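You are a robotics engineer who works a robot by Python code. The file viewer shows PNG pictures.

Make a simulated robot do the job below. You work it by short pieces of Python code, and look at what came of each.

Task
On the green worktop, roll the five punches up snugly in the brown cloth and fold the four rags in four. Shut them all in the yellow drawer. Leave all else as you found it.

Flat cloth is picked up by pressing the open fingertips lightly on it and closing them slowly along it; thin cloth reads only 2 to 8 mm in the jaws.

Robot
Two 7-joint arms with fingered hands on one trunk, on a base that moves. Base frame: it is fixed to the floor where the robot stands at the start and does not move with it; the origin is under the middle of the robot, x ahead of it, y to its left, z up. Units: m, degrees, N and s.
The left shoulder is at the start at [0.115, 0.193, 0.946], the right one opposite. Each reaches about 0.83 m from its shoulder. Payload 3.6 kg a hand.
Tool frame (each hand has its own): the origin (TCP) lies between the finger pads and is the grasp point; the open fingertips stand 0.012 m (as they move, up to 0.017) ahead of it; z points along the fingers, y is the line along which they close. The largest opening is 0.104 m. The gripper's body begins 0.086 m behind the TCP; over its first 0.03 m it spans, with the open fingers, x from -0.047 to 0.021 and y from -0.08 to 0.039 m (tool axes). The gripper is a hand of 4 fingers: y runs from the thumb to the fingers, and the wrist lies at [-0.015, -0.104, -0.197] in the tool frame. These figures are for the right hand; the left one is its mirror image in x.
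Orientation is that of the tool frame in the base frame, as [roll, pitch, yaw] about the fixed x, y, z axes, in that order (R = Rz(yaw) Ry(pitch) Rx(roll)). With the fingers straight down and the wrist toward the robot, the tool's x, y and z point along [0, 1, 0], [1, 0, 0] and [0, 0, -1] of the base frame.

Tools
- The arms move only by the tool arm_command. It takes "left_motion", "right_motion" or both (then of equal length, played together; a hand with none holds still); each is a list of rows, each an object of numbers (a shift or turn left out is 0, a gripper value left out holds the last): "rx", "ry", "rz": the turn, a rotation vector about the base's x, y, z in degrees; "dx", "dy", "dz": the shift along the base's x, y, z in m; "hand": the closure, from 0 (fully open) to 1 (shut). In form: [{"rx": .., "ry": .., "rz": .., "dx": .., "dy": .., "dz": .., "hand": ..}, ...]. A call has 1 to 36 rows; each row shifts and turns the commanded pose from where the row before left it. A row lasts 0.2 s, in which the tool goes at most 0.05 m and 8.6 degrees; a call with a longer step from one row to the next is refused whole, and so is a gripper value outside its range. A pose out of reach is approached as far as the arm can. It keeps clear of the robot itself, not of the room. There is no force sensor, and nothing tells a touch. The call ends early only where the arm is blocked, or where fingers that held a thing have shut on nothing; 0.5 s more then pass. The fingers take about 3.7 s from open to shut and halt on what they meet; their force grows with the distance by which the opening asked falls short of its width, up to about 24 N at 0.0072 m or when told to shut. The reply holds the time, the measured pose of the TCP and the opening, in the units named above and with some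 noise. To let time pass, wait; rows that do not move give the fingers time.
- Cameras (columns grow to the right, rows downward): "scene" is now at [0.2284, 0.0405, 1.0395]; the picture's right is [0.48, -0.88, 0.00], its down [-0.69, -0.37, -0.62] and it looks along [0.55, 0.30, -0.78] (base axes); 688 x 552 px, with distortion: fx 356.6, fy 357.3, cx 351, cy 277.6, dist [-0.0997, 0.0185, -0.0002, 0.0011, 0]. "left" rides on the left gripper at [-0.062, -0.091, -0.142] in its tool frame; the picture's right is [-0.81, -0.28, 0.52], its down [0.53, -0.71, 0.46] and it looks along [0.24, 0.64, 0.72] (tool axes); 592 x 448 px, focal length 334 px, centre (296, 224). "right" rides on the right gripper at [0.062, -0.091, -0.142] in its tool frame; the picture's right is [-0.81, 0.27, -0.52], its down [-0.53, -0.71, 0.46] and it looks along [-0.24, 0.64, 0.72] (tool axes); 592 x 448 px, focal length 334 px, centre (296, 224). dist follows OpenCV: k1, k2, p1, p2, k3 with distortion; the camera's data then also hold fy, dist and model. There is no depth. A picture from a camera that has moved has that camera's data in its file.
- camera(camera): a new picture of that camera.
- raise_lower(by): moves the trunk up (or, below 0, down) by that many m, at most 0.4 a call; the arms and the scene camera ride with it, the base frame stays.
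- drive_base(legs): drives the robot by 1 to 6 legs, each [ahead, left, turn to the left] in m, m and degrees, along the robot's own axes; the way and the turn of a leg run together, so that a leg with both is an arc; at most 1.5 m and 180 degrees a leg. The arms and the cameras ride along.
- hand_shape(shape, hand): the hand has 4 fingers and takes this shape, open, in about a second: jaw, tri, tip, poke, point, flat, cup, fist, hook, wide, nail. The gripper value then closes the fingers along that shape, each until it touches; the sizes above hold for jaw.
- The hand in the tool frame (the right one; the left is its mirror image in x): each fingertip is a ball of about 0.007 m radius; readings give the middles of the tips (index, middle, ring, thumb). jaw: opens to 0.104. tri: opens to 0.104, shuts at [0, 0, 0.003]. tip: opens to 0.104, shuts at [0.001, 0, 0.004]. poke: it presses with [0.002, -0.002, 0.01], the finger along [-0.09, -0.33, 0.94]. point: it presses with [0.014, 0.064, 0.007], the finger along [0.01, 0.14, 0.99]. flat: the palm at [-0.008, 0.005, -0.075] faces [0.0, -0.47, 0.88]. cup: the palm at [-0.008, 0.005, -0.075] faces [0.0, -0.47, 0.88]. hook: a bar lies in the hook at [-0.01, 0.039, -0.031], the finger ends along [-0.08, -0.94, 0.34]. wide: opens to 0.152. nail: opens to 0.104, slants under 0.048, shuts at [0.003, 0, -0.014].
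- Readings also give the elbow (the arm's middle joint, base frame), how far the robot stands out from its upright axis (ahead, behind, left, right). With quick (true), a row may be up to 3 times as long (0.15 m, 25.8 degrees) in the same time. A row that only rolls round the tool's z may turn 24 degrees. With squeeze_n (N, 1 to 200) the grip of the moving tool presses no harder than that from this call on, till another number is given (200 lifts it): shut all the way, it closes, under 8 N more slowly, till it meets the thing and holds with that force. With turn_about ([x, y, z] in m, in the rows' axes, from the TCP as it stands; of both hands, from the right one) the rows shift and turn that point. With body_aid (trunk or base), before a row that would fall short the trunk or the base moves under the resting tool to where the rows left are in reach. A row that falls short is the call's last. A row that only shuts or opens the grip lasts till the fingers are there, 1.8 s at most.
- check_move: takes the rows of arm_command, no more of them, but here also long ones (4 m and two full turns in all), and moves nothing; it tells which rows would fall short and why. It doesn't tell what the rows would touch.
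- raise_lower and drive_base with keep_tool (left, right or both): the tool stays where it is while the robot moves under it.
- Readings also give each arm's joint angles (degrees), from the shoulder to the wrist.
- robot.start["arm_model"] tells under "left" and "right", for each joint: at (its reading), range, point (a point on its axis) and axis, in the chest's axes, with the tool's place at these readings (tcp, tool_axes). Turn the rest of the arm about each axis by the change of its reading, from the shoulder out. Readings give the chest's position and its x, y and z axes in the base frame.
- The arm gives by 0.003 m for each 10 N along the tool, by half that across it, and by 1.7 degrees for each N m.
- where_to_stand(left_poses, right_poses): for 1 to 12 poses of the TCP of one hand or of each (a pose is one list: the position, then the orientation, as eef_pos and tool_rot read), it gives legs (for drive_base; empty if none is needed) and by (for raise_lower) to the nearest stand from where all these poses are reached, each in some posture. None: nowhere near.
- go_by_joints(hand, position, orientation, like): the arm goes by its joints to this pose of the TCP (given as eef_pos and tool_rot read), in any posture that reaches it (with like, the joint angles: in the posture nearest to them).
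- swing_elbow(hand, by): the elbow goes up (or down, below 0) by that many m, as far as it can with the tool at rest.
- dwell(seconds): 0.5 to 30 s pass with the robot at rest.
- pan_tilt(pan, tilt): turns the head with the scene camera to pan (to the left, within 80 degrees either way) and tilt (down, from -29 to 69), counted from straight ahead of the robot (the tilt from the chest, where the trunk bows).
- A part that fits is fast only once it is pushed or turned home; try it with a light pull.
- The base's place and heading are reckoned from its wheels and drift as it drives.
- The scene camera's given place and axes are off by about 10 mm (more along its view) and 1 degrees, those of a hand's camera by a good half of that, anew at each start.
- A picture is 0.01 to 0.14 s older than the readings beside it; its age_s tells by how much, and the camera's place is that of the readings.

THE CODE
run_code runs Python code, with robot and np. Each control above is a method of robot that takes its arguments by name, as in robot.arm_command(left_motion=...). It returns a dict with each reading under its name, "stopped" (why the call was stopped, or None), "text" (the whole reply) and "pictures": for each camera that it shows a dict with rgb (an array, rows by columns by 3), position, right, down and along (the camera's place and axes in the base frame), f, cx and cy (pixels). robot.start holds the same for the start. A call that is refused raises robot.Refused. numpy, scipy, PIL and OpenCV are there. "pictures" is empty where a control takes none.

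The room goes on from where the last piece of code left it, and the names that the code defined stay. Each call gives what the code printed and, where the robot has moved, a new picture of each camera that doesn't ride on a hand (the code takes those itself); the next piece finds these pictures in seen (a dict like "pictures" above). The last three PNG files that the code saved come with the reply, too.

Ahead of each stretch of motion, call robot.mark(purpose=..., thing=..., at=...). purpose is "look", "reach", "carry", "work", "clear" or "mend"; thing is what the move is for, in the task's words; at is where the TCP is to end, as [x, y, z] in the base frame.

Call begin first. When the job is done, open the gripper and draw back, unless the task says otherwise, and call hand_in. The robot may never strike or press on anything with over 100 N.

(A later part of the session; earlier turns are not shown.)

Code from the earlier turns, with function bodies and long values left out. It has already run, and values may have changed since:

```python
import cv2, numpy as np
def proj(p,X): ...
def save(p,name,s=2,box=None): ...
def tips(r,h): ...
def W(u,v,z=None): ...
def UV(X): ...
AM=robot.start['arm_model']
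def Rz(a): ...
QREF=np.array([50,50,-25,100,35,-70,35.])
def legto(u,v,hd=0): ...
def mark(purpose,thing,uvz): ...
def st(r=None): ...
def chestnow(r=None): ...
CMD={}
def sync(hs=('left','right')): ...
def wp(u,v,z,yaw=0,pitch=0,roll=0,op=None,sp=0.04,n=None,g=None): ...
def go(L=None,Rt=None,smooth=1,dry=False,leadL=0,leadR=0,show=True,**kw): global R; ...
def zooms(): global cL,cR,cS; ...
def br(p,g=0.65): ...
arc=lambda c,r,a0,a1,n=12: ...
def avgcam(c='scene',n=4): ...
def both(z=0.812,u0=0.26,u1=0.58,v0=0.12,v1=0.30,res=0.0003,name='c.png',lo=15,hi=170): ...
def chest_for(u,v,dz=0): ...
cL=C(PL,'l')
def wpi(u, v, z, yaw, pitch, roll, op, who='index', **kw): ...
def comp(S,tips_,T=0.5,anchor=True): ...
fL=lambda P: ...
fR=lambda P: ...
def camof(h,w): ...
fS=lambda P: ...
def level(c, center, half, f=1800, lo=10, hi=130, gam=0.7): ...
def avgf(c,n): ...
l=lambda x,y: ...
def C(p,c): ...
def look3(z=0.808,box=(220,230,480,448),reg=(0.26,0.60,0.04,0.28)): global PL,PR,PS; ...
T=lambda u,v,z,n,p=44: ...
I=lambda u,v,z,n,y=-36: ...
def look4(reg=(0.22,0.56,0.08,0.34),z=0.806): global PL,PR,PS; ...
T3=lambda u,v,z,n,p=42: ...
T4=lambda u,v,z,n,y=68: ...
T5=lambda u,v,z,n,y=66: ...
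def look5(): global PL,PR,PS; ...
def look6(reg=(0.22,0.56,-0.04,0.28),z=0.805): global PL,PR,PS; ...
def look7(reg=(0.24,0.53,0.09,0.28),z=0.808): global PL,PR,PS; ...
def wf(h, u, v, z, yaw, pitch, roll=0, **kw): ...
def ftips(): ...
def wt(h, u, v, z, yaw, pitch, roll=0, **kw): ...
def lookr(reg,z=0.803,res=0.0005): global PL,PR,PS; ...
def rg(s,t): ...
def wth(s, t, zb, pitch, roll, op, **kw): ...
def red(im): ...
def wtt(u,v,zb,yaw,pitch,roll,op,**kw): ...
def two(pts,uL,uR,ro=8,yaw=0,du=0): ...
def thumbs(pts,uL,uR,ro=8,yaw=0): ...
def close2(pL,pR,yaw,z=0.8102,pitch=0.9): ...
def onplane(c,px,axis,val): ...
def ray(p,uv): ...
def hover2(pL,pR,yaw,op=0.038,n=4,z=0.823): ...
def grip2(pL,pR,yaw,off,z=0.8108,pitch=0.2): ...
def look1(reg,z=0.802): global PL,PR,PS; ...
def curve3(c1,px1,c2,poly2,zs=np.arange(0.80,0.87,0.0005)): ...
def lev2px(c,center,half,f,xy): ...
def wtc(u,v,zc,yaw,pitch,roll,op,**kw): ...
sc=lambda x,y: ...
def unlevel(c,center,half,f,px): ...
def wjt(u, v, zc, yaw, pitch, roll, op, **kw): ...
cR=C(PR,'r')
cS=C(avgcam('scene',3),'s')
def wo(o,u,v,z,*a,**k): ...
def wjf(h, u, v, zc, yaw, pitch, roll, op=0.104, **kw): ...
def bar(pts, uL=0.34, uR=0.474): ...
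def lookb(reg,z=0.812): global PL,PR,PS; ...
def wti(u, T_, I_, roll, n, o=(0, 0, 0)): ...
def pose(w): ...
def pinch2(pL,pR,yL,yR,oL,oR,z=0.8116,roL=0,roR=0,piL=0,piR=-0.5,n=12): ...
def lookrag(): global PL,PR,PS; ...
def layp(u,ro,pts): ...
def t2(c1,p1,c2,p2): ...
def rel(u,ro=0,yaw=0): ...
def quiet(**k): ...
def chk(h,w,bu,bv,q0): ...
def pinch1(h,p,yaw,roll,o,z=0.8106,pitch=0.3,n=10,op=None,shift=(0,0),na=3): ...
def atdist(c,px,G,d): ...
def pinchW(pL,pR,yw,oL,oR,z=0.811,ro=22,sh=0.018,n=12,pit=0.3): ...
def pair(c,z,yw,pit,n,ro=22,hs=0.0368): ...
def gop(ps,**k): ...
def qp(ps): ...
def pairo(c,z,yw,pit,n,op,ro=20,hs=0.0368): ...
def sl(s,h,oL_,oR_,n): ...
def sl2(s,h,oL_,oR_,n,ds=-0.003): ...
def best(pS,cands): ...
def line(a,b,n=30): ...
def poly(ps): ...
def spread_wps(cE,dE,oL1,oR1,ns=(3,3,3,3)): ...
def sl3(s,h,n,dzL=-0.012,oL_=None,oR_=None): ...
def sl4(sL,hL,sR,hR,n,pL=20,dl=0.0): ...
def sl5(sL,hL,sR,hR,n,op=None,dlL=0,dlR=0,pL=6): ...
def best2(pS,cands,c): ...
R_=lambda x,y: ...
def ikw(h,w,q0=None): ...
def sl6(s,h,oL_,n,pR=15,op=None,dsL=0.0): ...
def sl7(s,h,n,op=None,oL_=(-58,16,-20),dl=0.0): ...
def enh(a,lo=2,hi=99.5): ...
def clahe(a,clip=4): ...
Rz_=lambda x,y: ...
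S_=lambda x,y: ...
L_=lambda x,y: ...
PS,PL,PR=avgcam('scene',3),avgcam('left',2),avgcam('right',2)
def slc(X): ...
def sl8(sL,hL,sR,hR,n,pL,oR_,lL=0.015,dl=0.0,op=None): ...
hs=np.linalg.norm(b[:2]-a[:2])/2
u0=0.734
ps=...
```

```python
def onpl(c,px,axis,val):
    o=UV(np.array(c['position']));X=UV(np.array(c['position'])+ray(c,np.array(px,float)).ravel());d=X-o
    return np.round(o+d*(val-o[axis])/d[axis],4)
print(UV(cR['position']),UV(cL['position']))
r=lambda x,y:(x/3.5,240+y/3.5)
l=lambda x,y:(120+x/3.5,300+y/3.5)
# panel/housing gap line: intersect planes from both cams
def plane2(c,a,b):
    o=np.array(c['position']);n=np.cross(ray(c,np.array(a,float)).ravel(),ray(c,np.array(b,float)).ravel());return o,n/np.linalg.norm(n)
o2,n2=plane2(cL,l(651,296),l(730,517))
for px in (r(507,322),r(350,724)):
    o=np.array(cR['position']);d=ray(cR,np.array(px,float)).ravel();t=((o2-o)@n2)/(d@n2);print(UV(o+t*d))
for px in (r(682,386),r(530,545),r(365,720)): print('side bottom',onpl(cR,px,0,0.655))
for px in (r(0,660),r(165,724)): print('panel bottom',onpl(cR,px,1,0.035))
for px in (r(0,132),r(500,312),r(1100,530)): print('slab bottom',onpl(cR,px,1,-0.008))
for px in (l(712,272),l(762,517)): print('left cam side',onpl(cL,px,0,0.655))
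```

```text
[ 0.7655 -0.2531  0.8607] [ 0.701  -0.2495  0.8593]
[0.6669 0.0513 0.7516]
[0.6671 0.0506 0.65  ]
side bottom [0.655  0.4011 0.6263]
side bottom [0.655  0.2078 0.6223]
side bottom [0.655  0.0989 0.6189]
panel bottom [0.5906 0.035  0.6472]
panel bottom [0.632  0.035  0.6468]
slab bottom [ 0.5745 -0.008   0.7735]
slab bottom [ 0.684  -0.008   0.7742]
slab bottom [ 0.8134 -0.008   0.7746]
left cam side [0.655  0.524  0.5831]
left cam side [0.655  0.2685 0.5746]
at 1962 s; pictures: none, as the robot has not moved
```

```python
for h in ('left','right'): print(h,np.round(AM[h]['range']).tolist())
print(QREF)
c_,A_=chestnow()
pre=[wp(0.64,-0.10,0.835,0,58,14,op=0.06,n=2),wp(0.50,-0.10,0.775,0,66,4,op=0.04,n=4),wp(0.425,-0.055,0.728,0,70,0,op=0.034,n=3)]
print(quiet(L=pre))
print(quiet(L=pre+[wp(0.425,0.008,0.713,0,70,0,n=2)]))
print(quiet(L=pre+[wp(0.425,0.008,0.713,0,70,0,n=2),wp(0.425,-0.06,0.713,0,66,0,n=3),wp(0.425,-0.16,0.713,0,52,0,n=4)]))
for w in pre+[wp(0.425,0.008,0.713,0,70,0),wp(0.425,-0.06,0.713,0,66,0),wp(0.425,-0.16,0.713,0,52,0)]:
    print(ikw('left',w),ikw('left',w,QREF))
save(br(PS)['rgb'],'a.png',6,box=(110,380,260,440))
```

```text
left [[-66.0, 170.0], [-23.0, 147.0], [-147.0, 147.0], [2.0, 144.0], [-164.0, 164.0], [-115.0, 115.0], [-172.0, 172.0]]
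right [[-66.0, 170.0], [-23.0, 147.0], [-147.0, 147.0], [2.0, 144.0], [-164.0, 164.0], [-115.0, 115.0], [-172.0, 172.0]]
[ 50.  50. -25. 100.  35. -70.  35.]
(True, 'rows 9 in reach\n')
(True, 'rows 11 in reach\n')
(True, 'rows 18 in reach\n')
(array([  10.,   39.,  -74.,  107., -106.,  -71.,  124.]), np.float64(0.0)) (array([-12.,  29., -45., 107.,  54.,  51., -45.]), np.float64(0.0))
(array([   7.,   42.,  -68.,   84., -112.,  -86.,  145.]), np.float64(0.0)) (array([   7.,   42.,  -68.,   84., -112.,  -86.,  145.]), np.float64(0.0))
(array([  16.,   36.,  -69.,   57., -109.,  -92.,  162.]), np.float64(0.0)) (array([  16.,   36.,  -69.,   57., -109.,  -92.,  162.]), np.float64(0.0))
(array([  27.,   30.,  -74.,   43., -104.,  -90.,  168.]), np.float64(0.0)) (array([  27.,   30.,  -74.,   43., -104.,  -90.,  168.]), np.float64(0.0))
(array([  16.,   36.,  -70.,   57., -107.,  -90.,  161.]), np.float64(0.0)) (array([  16.,   36.,  -70.,   57., -107.,  -90.,  161.]), np.float64(0.0))
(array([   0.,   47.,  -66.,   78., -105.,  -84.,  152.]), np.float64(0.0)) (array([   0.,   47.,  -66.,   78., -105.,  -84.,  152.]), np.float64(0.0))
at 1962 s; pictures: scene, a.png
```

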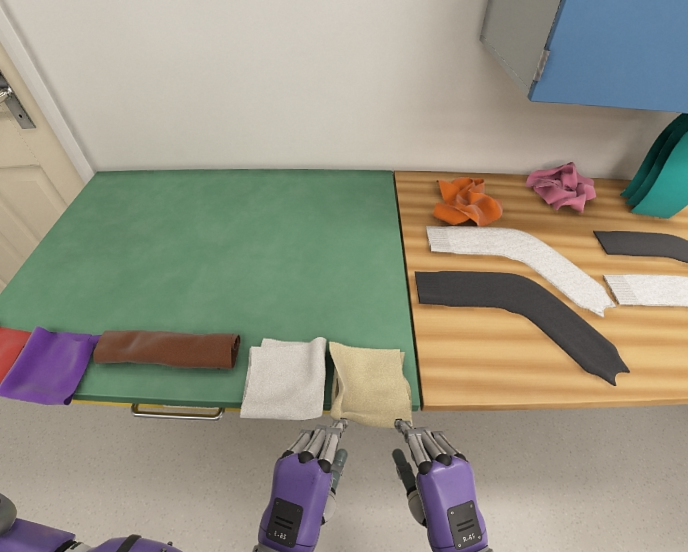

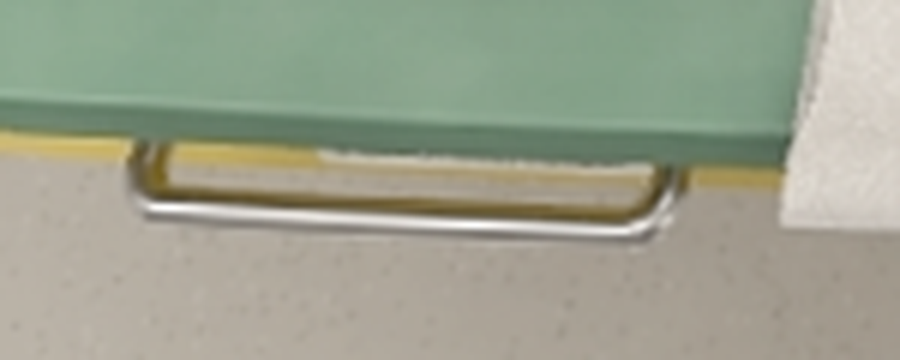

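```python
mark('reach','yellow drawer',(0.425,-0.058,0.73))
R=robot.hand_shape(shape='jaw',hand='left');sync(['left']);CMD['left'][2]=0
pre=[wp(0.645,-0.105,0.84,0,57,14,op=0.088,n=3),wp(0.50,-0.105,0.775,0,64,4,op=0.058,n=6),wp(0.42,-0.058,0.73,0,68,0,op=0.036,n=5)]
go(L=pre,squeeze_n=24);ftips()
PS,PL,PR=avgcam('scene',3),avgcam('left',3),avgcam('right',1);zooms()
save(br(PL)['rgb'],'a.png',2.2)
save(br(PS)['rgb'],'b.png',5,box=(100,380,300,552))
```

```text
left uvz [ 0.4195 -0.0579  0.7308] ypr [ 0.5 68.1  0.5] open 0.0348 jaw q [  29.   40.  -96.   61.  -90. -102.  159.] elb [ 0.33 -0.29  0.99]
right uvz [ 0.7722 -0.072   0.8499] ypr [  0.5  55.2 -19.9] open 0.0313 tip q [-23.  14. -18. 113.  14.  26.  -4.] elb [ 0.96 -0.51  1.  ]
t 1966.5 base [ 0.699 -0.375] 0.5 chest [ 0.6995 -0.344   1.2488]
 err left [-0.5  0.1  0.8] tips z [0.744  0.7436 0.7483 0.6997]
left [[0.4252, -0.0457, 0.751], [0.4084, -0.0452, 0.7506], [0.3924, -0.0486, 0.7553], [0.4202, -0.0651, 0.7067]]
right [[0.7712, -0.0561, 0.8664], [0.7968, -0.1076, 0.8701], [0.8144, -0.1115, 0.8692], [0.7713, -0.0831, 0.8288]]
at 1966 s; pictures: scene, a.png, b.png
```

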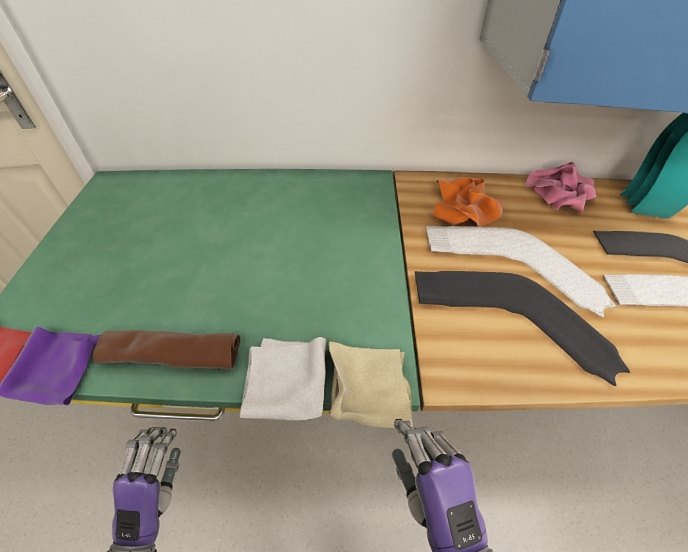

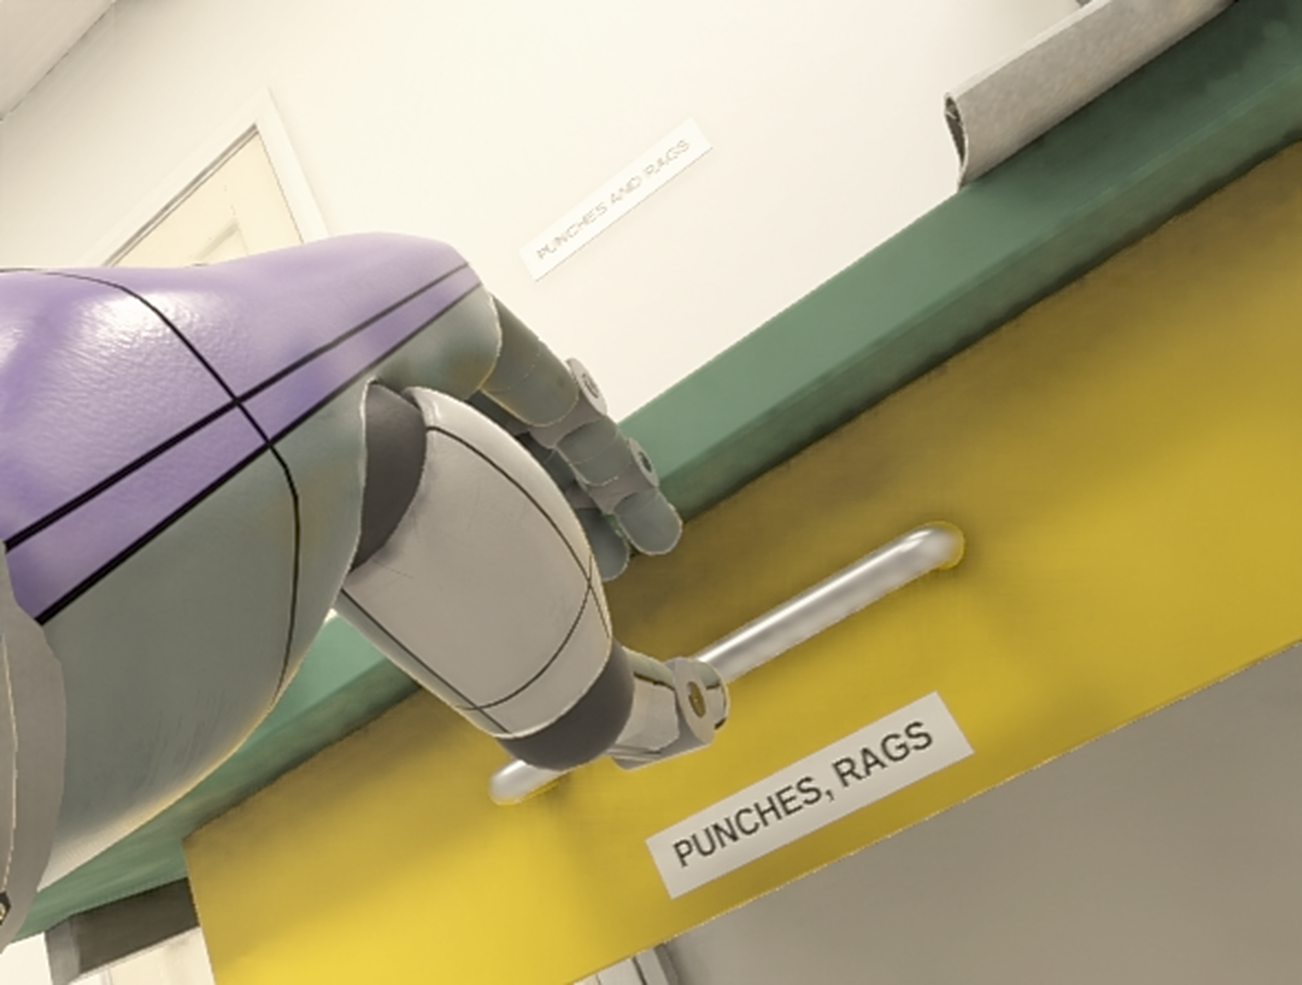

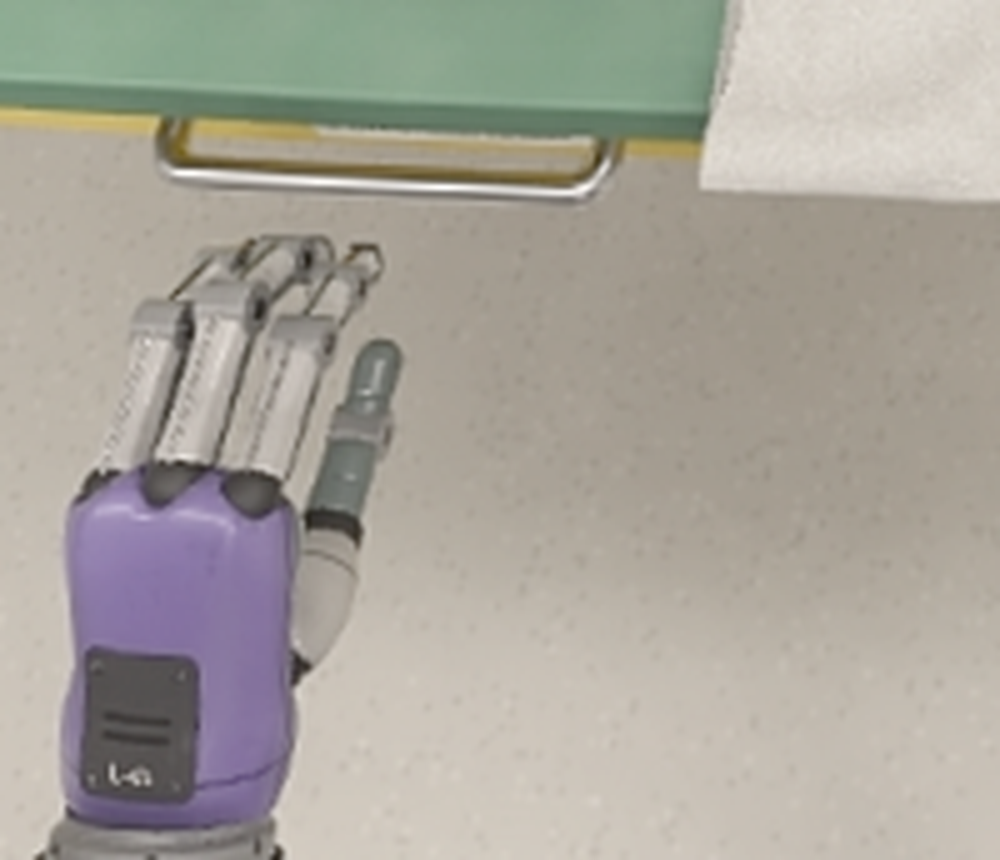

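```python
l=lambda x,y:(x/2.2-0.27,y/2.2-0.27)
s=lambda x,y:(100+x/5-0.4,380+y/5-0.4)
o2,n2=plane2(cL,l(720,662),l(900,560))
for px in (s(200,179),s(380,186),s(560,193)):
    o=np.array(cS['position']);d=ray(cS,np.array(px,float)).ravel();t=((o2-o)@n2)/(d@n2);print('bar',UV(o+t*d))
o2,n2=plane2(cL,l(570,985),l(1300,640))
for px in (s(30,128),s(660,157)):
    o=np.array(cS['position']);d=ray(cS,np.array(px,float)).ravel();t=((o2-o)@n2)/(d@n2);print('panel bottom',UV(o+t*d))
o2,n2=plane2(cL,l(625,423),l(960,190))
for px in (s(30,80),s(660,108)):
    o=np.array(cS['position']);d=ray(cS,np.array(px,float)).ravel();t=((o2-o)@n2)/(d@n2);print('slab top edge',UV(o+t*d))
print('dia',np.linalg.norm(onpl(cL,l(800,596),1,0.0)-onpl(cL,l(818,630),1,0.0)))
print([np.round(proj(cS,t[None]),1) for t in tips(R,'left')]);print(s(365,260),s(380,362))
print([np.round(proj(cL,t[None]),1) for t in tips(R,'left')]);print(l(655,528),l(700,690))
print('panel top-left',onpl(cL,l(183,838),1,0.033), 'slab bottom',onpl(cL,l(700,470),1,-0.008))
```

```text
bar [ 0.3379 -0.0113  0.7163]
bar [ 0.4041 -0.0094  0.7165]
bar [ 0.4687 -0.008   0.7166]
panel bottom [0.2189 0.0247 0.6499]
panel bottom [0.4786 0.0293 0.65  ]
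slab top edge [ 0.318  -0.0098  0.7975]
slab top edge [ 0.5256 -0.0072  0.7998]
dia 0.011111255554616678
[array([[173.3, 432.5]]), array([[163.6, 431.5]]), array([[152.2, 432.1]]), array([[177.2, 452.1]])]
(172.6, 431.6) (175.6, 452.0)
[array([[299.3, 238.3]]), array([[276.6, 253.8]]), array([[249.2, 260.2]]), array([[317.2, 316.8]])]
(297.4572727272727, 239.72999999999996) (317.91181818181815, 313.36636363636364)
panel top-left [0.1282 0.033  0.7717] slab bottom [ 0.4348 -0.008   0.7707]
at 1966 s; pictures: none, as the robot has not moved
```

```python
mark('reach','yellow drawer',(0.417,-0.004,0.7145))
go(L=[wp(0.418,-0.03,0.723,0,68,0,op=0.034,n=2),wp(0.417,-0.004,0.7145,0,68,0,op=0.028,n=3),wp(0.417,-0.004,0.7145,0,68,0,g=1,n=5)],squeeze_n=22);ftips()
PS,PL=avgcam('scene',2),avgcam('left',2);zooms()
save(br(PL)['rgb'],'a.png',2.2)
save(br(PS)['rgb'],'b.png',5,box=(100,380,300,552))
```

```text
left uvz [ 0.4171 -0.0025  0.714 ] ypr [ 0.1 68.1  0. ] open 0.0113 jaw q [ 33.  34. -94.  49. -89. -96. 165.] elb [ 0.36 -0.27  0.97]
right uvz [ 0.7721 -0.0715  0.8498] ypr [  0.4  55.1 -19.8] open 0.0313 tip q [-23.  14. -18. 113.  14.  26.  -4.] elb [ 0.96 -0.51  1.  ]
t 1969.3 base [ 0.699  -0.3749] 0.5 chest [ 0.6993 -0.3435  1.2488]
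 err left [ 0.1  1.5 -0.5] tips z [0.7144 0.7156 0.7163 0.6978]
left [[0.4229, 0.0039, 0.7214], [0.4063, 0.0032, 0.7226], [0.3897, 0.0015, 0.7233], [0.4181, -0.0046, 0.7048]]
right [[0.7711, -0.0556, 0.8663], [0.7966, -0.1072, 0.8701], [0.8143, -0.1111, 0.8691], [0.7712, -0.0827, 0.8287]]
at 1969 s; pictures: scene, a.png, b.png
```

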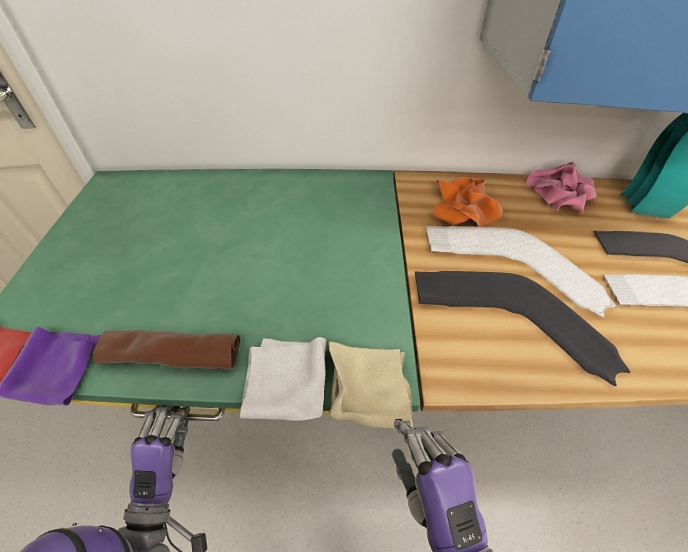

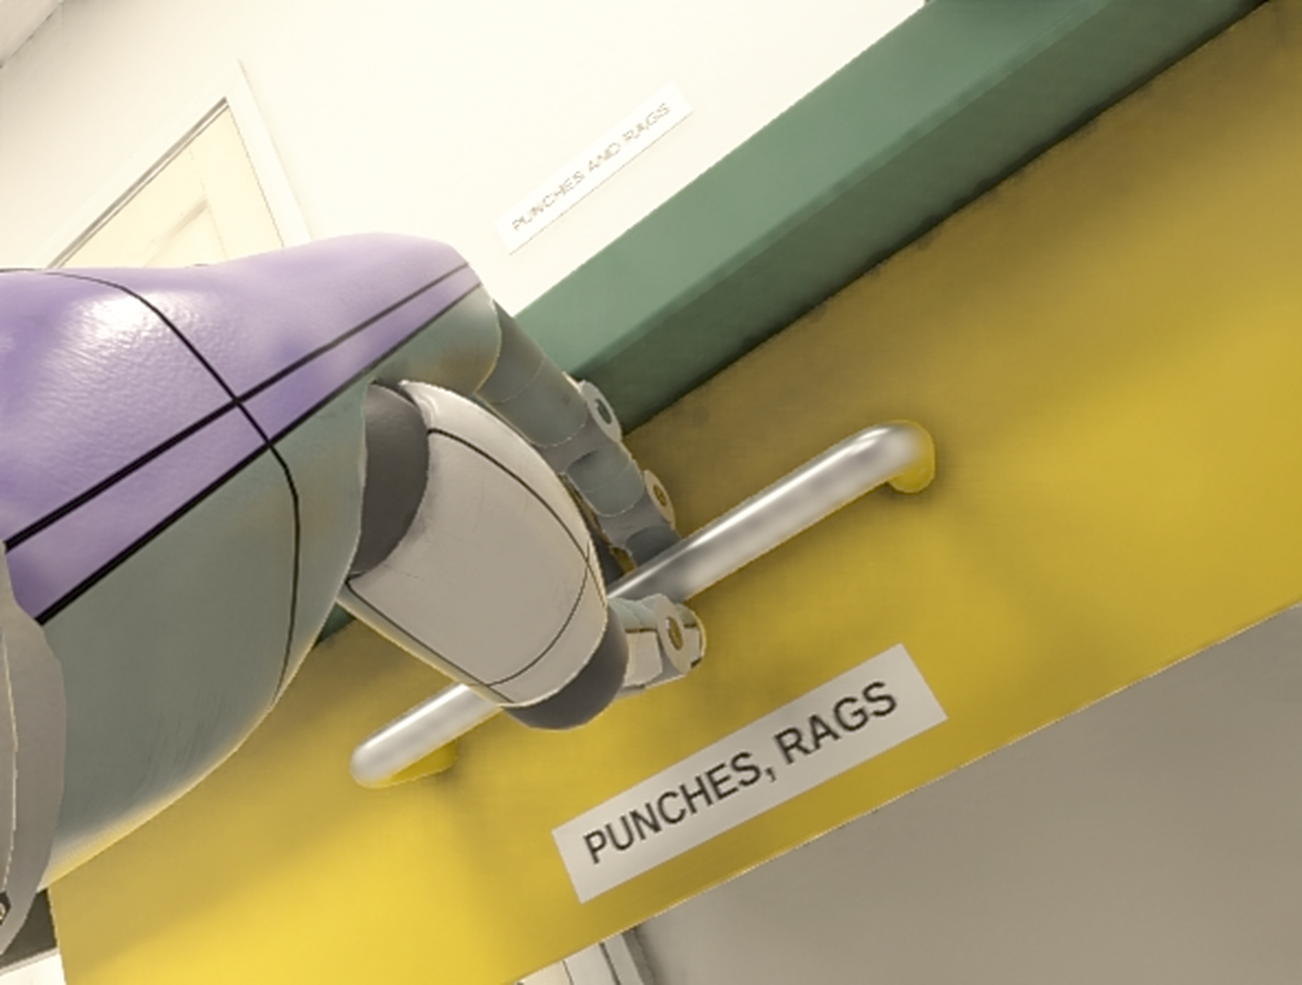

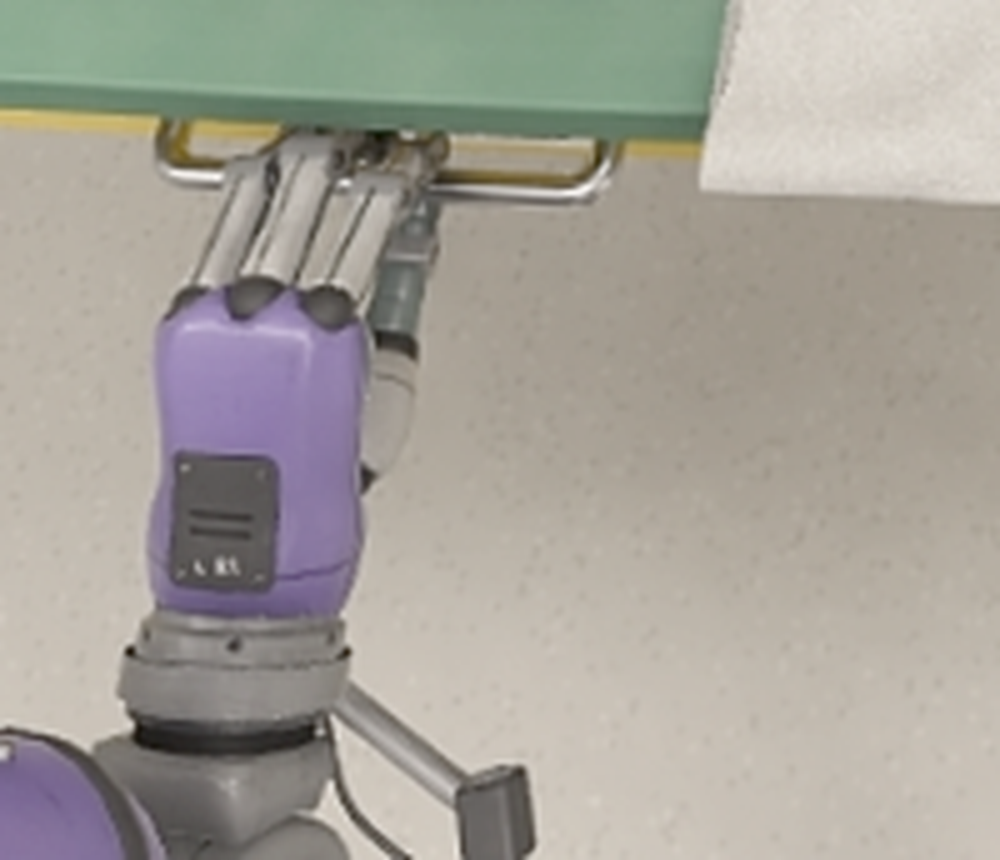

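```python
mark('work','yellow drawer',(0.417,-0.064,0.7145))
go(L=[wp(0.417,-0.016,0.7145,0,68,0,n=2),wp(0.417,-0.064,0.7145,0,67,0,n=4)],squeeze_n=22);ftips()
PS,PL,PR=avgcam('scene',2),avgcam('left',2),avgcam('right',2);zooms()
save(np.hstack([br(PL)['rgb'],br(PR)['rgb']]),'a.png',1.4)
save(br(PS)['rgb'],'b.png',3.5,box=(0,320,340,552))
```

```text
left uvz [ 0.4176 -0.0621  0.7134] ypr [-0. 67.  0.] open 0.0107 jaw q [  27.   37.  -94.   55.  -90. -101.  162.] elb [ 0.34 -0.3   0.98]
right uvz [ 0.7722 -0.0717  0.8498] ypr [  0.4  55.1 -19.8] open 0.0313 tip q [-23.  14. -18. 113.  14.  26.  -4.] elb [ 0.96 -0.51  1.  ]
t 1970.8 base [ 0.699 -0.375] 0.5 chest [ 0.6994 -0.3437  1.2488]
 err left [ 0.6  1.9 -1.1] tips z [0.7137 0.7149 0.7156 0.6982]
left [[0.4234, -0.0557, 0.7207], [0.4068, -0.0562, 0.7219], [0.3902, -0.0579, 0.7226], [0.4181, -0.0636, 0.7052]]
right [[0.7712, -0.0558, 0.8663], [0.7967, -0.1074, 0.8701], [0.8143, -0.1113, 0.8691], [0.7713, -0.0829, 0.8287]]
at 1971 s; pictures: scene, a.png, b.png
```

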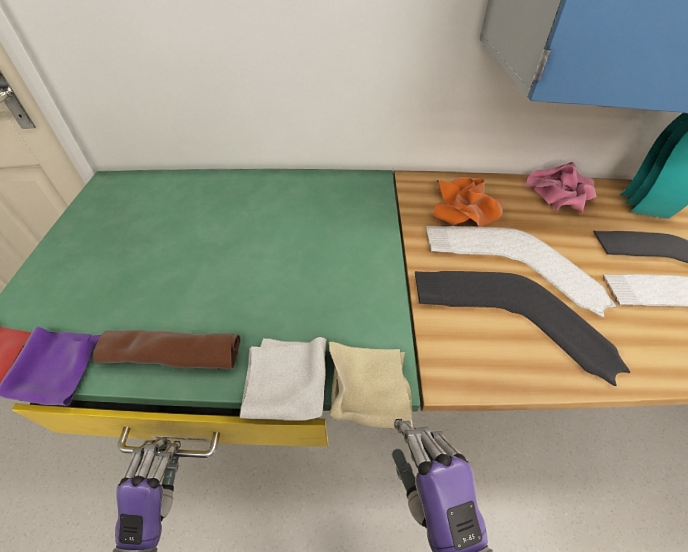

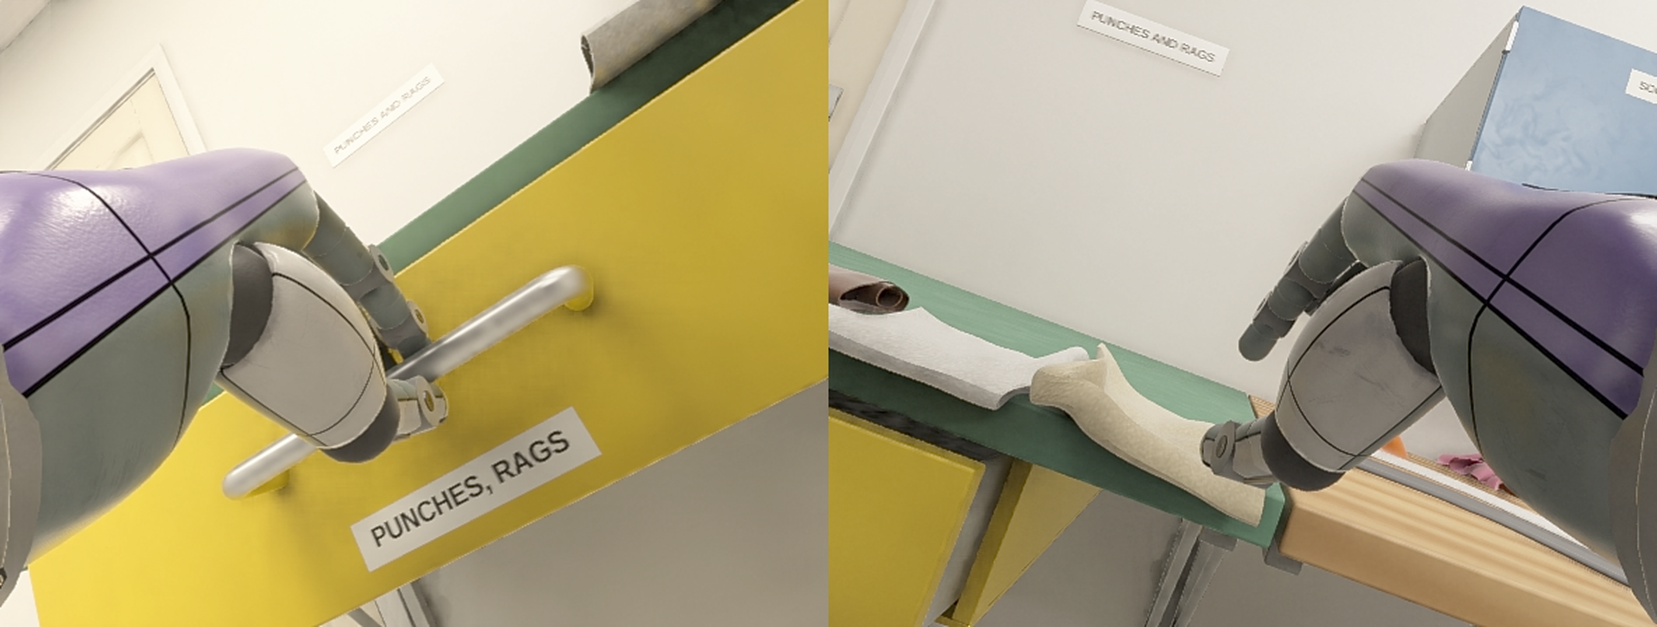

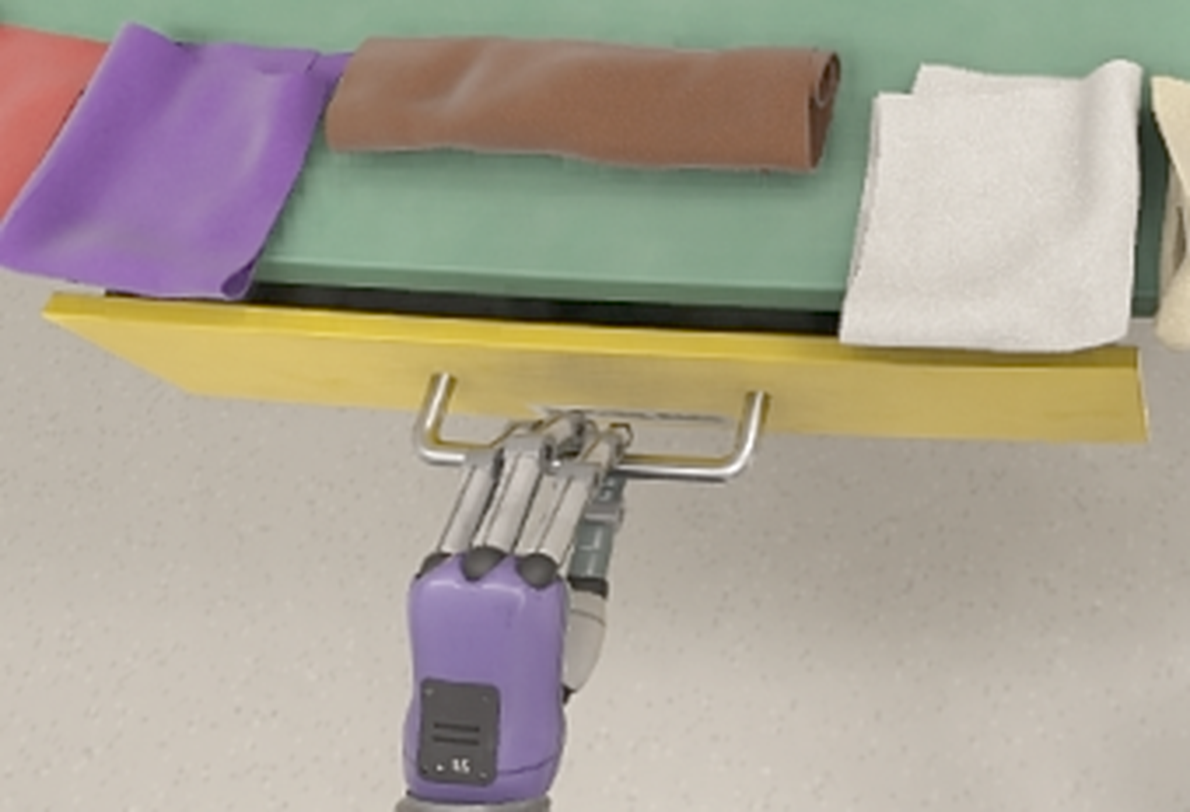

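```python
mark('work','yellow drawer',(0.417,-0.204,0.7145))
R=robot.drive_base(legs=[legto(0.699,-0.515,0.5)]);st();print(R['stopped'])
sync()
PS,PL,PR=avgcam('scene',3),avgcam('left',1),avgcam('right',2);zooms()
save(np.hstack([br(PL)['rgb'],br(PR)['rgb']]),'a.png',1.4)
save(br(PS,0.5)['rgb'],'b.png',3.5,box=(0,260,360,552))
```

```text
left uvz [ 0.4175 -0.1979  0.7125] ypr [ 0.1 67.2  0.3] open 0.0075 jaw q [  27.   37.  -94.   54.  -90. -101.  162.] elb [ 0.34 -0.44  0.98]
right uvz [ 0.7723 -0.2078  0.85  ] ypr [  0.2  55.1 -19.8] open 0.0316 tip q [-23.  14. -18. 113.  14.  26.  -4.] elb [ 0.96 -0.65  1.  ]
t 1972.8 base [ 0.6962 -0.515 ] 0.1 chest [ 0.6986 -0.4796  1.2488]
None
at 1973 s; pictures: scene, a.png, b.png
```

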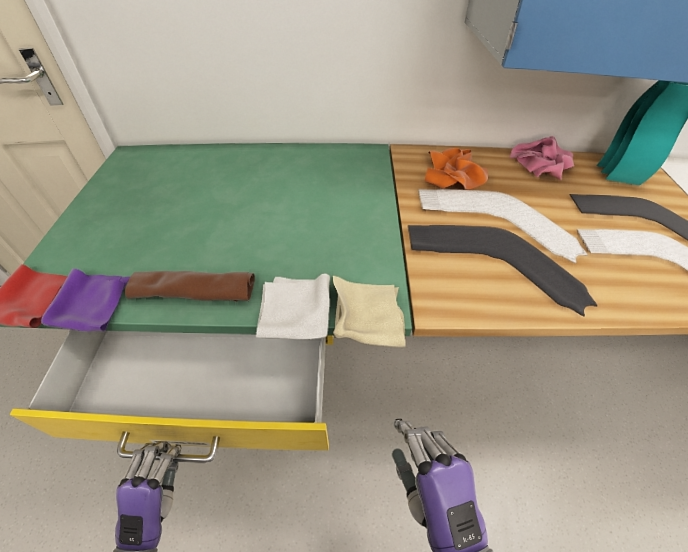

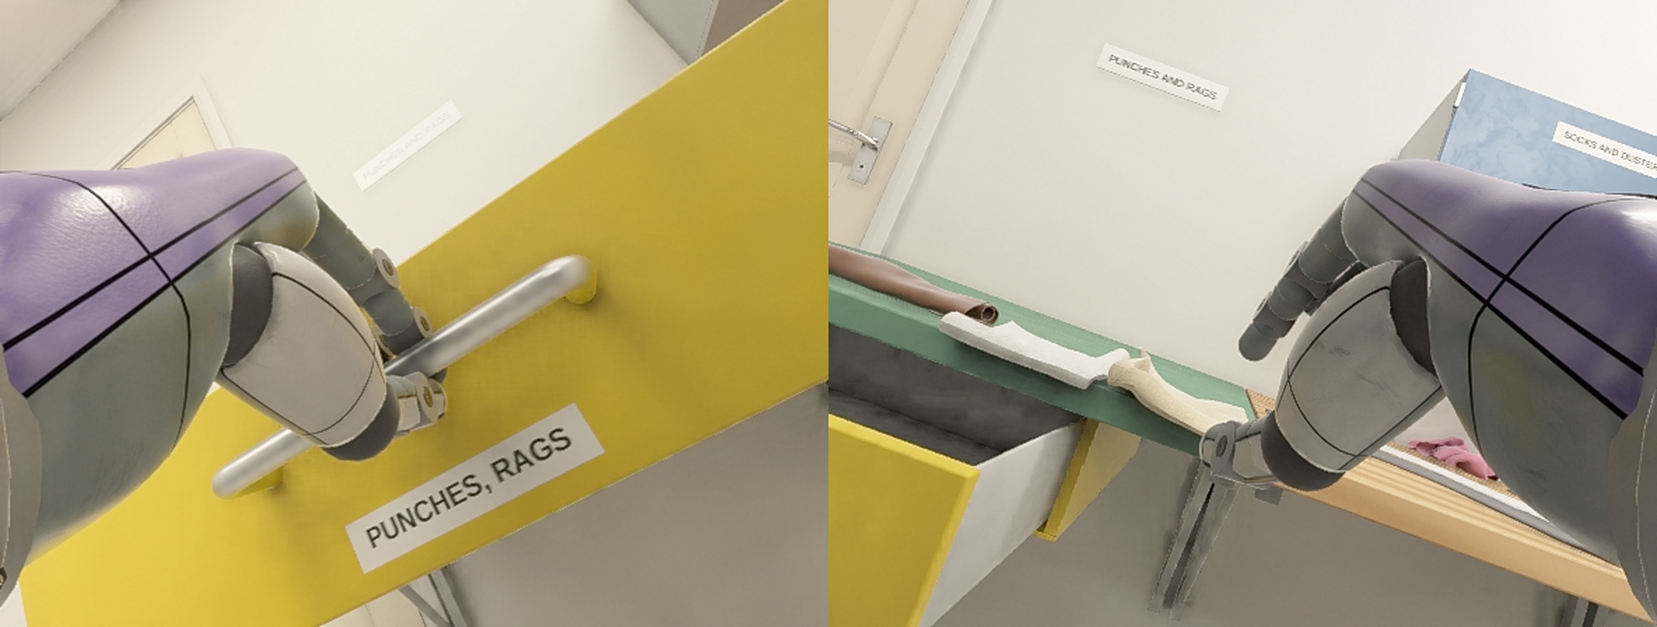

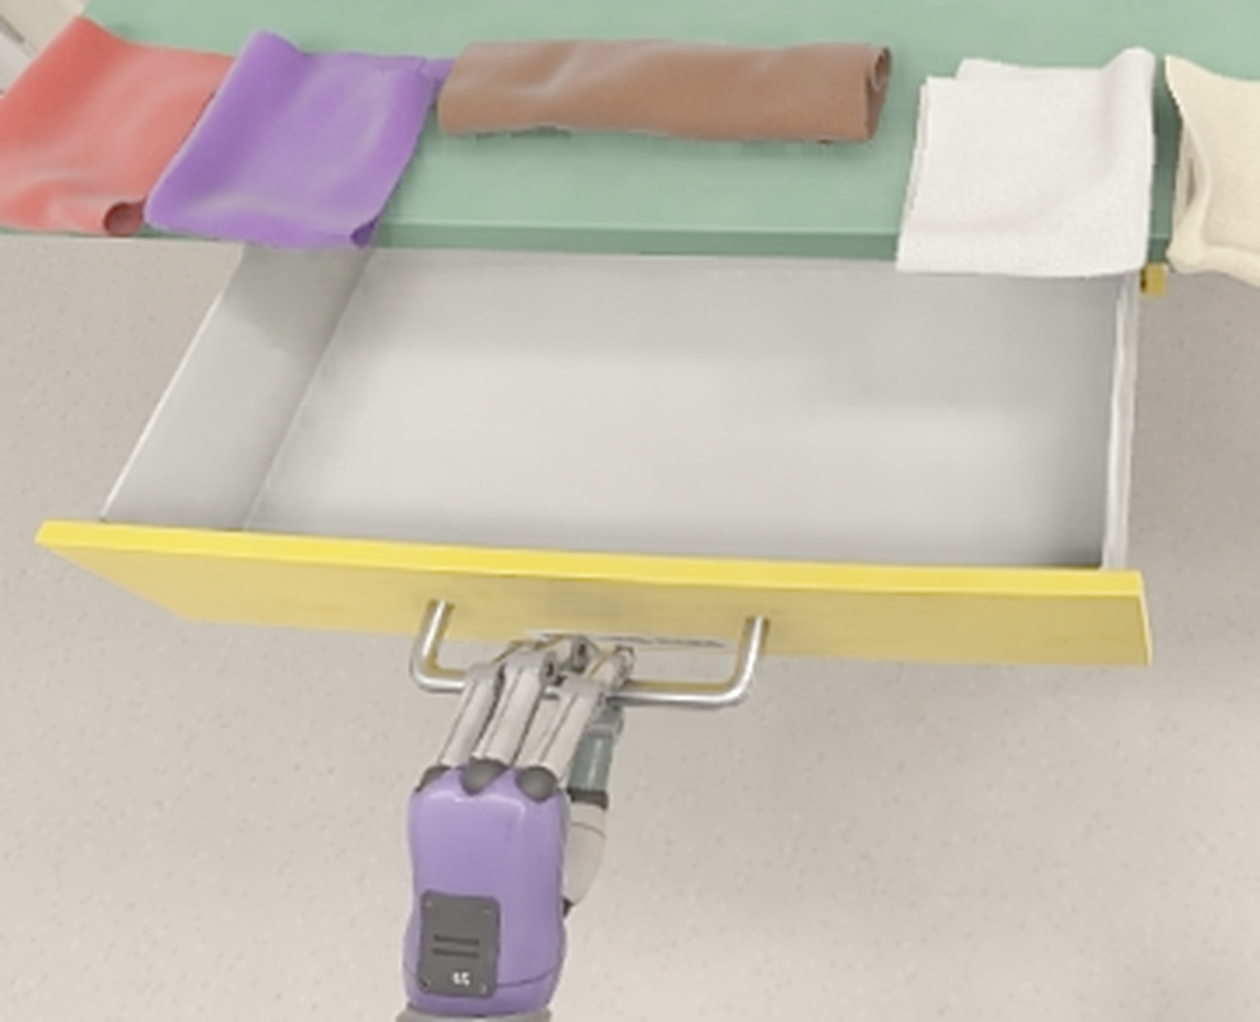

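```python
PR=avgcam('right',6);zooms()
save(br(PR,0.45)['rgb'],'a.png',5,box=(0,220,260,448))
s=lambda x,y:(x/3.5-0.36,260+y/3.5-0.36)
for n,px,z in [('panel top front L',s(37,542),0.77),('panel top front R',s(1143,590),0.77),('panel top back L',s(48,522),0.77),('panel top back R',s(1140,573),0.77),('left rim',s(105,517),0.755),('left rim far',s(245,245),0.755),('right rim in',s(1113,568),0.755),('right rim out',s(1127,568),0.755),('floor L near',s(245,528),0.665),('floor L far',s(370,252),0.665),('floor R near',s(1103,568),0.665),('floor R far',s(1117,280),0.665),('back?',s(600,256),0.665)]:
    print(n,onpl(cS,px,2,z))
print(UV(cS['position']),UV(cR['position']))
```

```text
panel top front L [ 0.1428 -0.1785  0.77  ]
panel top front R [ 0.6711 -0.1686  0.77  ]
panel top back L [ 0.1426 -0.1688  0.77  ]
panel top back R [ 0.6694 -0.1611  0.77  ]
left rim [ 0.1568 -0.1594  0.755 ]
left rim far [ 0.1508 -0.0022  0.755 ]
right rim in [ 0.656  -0.1544  0.755 ]
right rim out [ 0.6623 -0.1542  0.755 ]
floor L near [ 0.16   -0.1307  0.665 ]
floor L far [0.1544 0.05   0.665 ]
floor R near [ 0.6429 -0.1255  0.665 ]
floor R far [0.6378 0.0491 0.665 ]
back? [0.3101 0.0542 0.665 ]
[ 0.7057 -0.3402  1.3287] [ 0.7645 -0.3889  0.8607]
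at 1973 s; pictures: a.png
```

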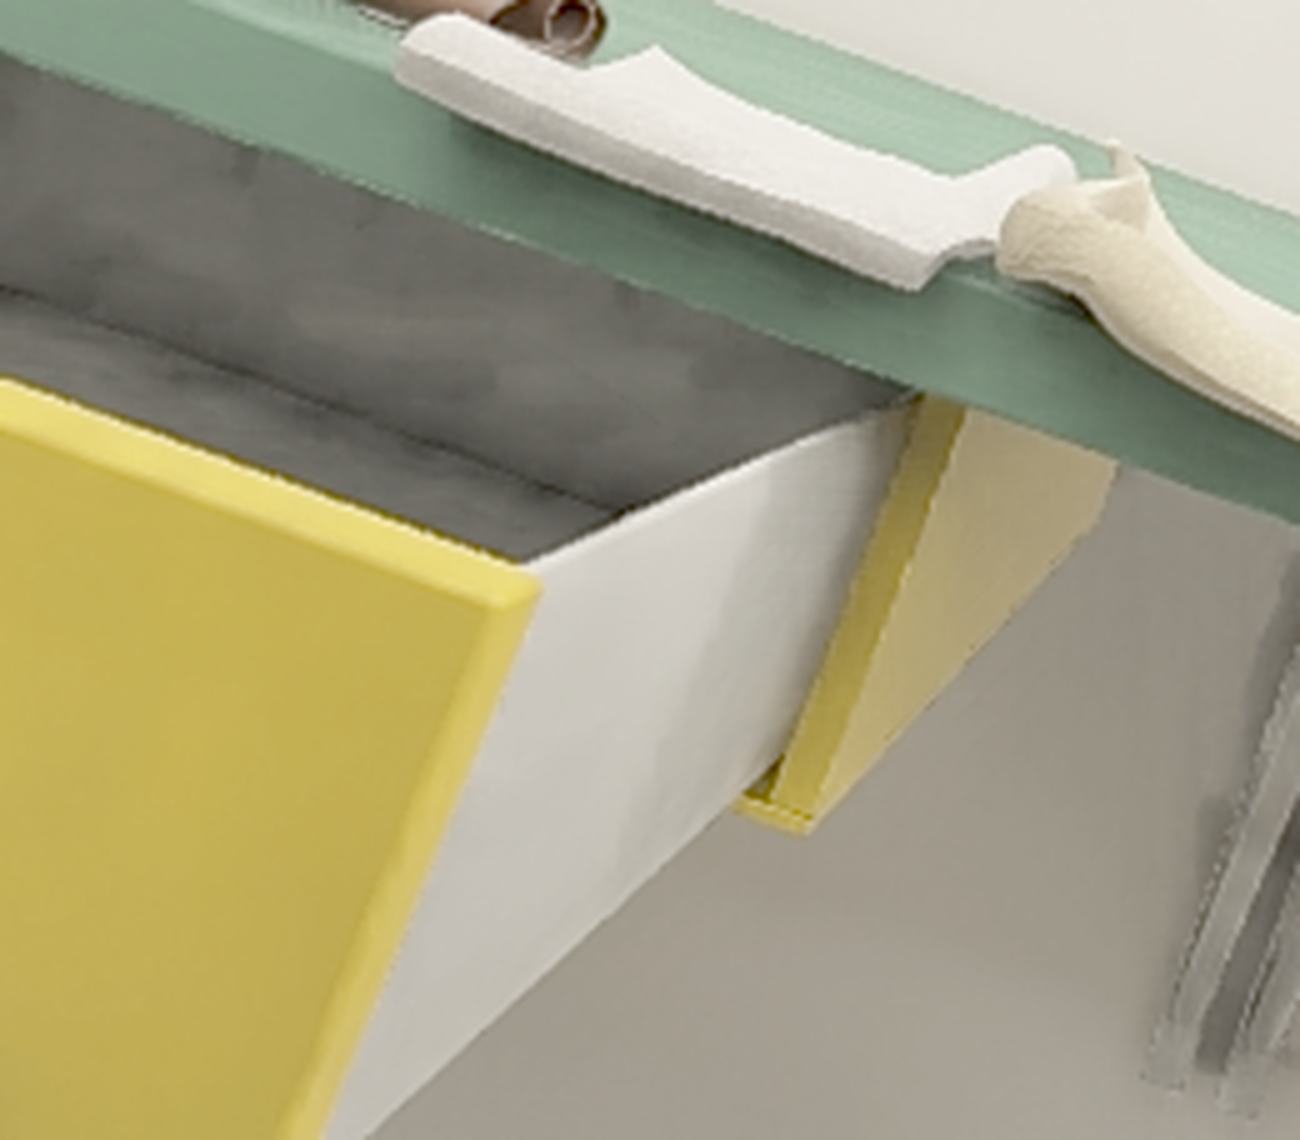

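```python
r=lambda x,y:(x/5-0.4,220+y/5-0.4)
for n,px,ax,val in [('back floor',r(0,287),2,0.668),('back floor',r(620,514),2,0.668),('rim near',r(527,567),0,0.655),('rim far',r(915,397),0,0.655),('side bottom',r(780,760),0,0.655),('side bottom',r(365,1138),0,0.655),('housing front bottom',r(808,832),0,0.669),('housing rear bottom',r(1100,520),0,0.669),('panel top front',r(495,610),0,0.669),('panel top back',r(540,582),0,0.669)]:
    print(n,onpl(cR,px,ax,val))
# rim by two views
o2,n2=plane2(cR,r(527,567),r(915,397))
for px in (s(1120,568),s(1130,300)):
    o=np.array(cS['position']);d=ray(cS,np.array(px,float)).ravel();t=((o2-o)@n2)/(d@n2);print('rim',UV(o+t*d))
print(t2(cS,s(1143,590),cR,r(495,610)),t2(cS,s(1140,573),cR,r(540,582)))
```

```text
back floor [0.344  0.1546 0.668 ]
back floor [0.5539 0.1564 0.668 ]
rim near [ 0.655  -0.1313  0.7579]
rim far [0.655  0.048  0.7587]
side bottom [0.655  0.0533 0.6614]
side bottom [ 0.655  -0.1073  0.6583]
housing front bottom [0.669  0.0497 0.6492]
housing rear bottom [0.669  0.3831 0.6577]
panel top front [ 0.669  -0.1683  0.7663]
panel top back [ 0.669  -0.1586  0.7676]
rim [ 0.6598 -0.1567  0.7623]
rim [ 0.655  -0.0173  0.7583]
(array([ 0.67 , -0.168,  0.766]), 0.0021) (array([ 0.669, -0.16 ,  0.768]), 0.0005)
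at 1973 s; pictures: none, as the robot has not moved
```

```python
mark('work','yellow drawer',(0.4175,-0.29,0.713))
CMD['left'][0]=W(0.4175,-0.200,0.7135)
for v in (-0.232,-0.250,-0.266,-0.281,-0.295):
    go(L=[wp(0.4175,v,0.7135,0,67,0,n=3 if v==-0.232 else 2)],squeeze_n=22,show=False)
    e=UV(R['left_eef_pos'])-UV(CMD['left'][0]);print(v,np.round(e*1000,1),R['left_opening'],np.round(R['left_joint angles']))
    if e[1]>0.0042: break
st()
PS,PL,PR=avgcam('scene',3),avgcam('left',1),avgcam('right',2);zooms()
save(np.hstack([br(PL)['rgb'],br(PR)['rgb']]),'a.png',1.4)
```

```text
-0.232 [ 1.   4.2 -1.9] 0.0038 [  24.   37.  -94.   55.  -91. -104.  162.]
left uvz [ 0.4185 -0.2278  0.7116] ypr [ 0.1 67.3  0.3] open 0.0038 jaw q [  24.   37.  -94.   55.  -91. -104.  162.] elb [ 0.34 -0.45  0.98]
right uvz [ 0.7723 -0.2079  0.8497] ypr [  0.2  55.1 -19.8] open 0.0316 tip q [-23.  14. -18. 113.  14.  26.  -4.] elb [ 0.96 -0.65  1.  ]
t 1973.7 base [ 0.6962 -0.5151] 0.1 chest [ 0.6987 -0.4796  1.2488]
at 1974 s; pictures: scene, a.png
```

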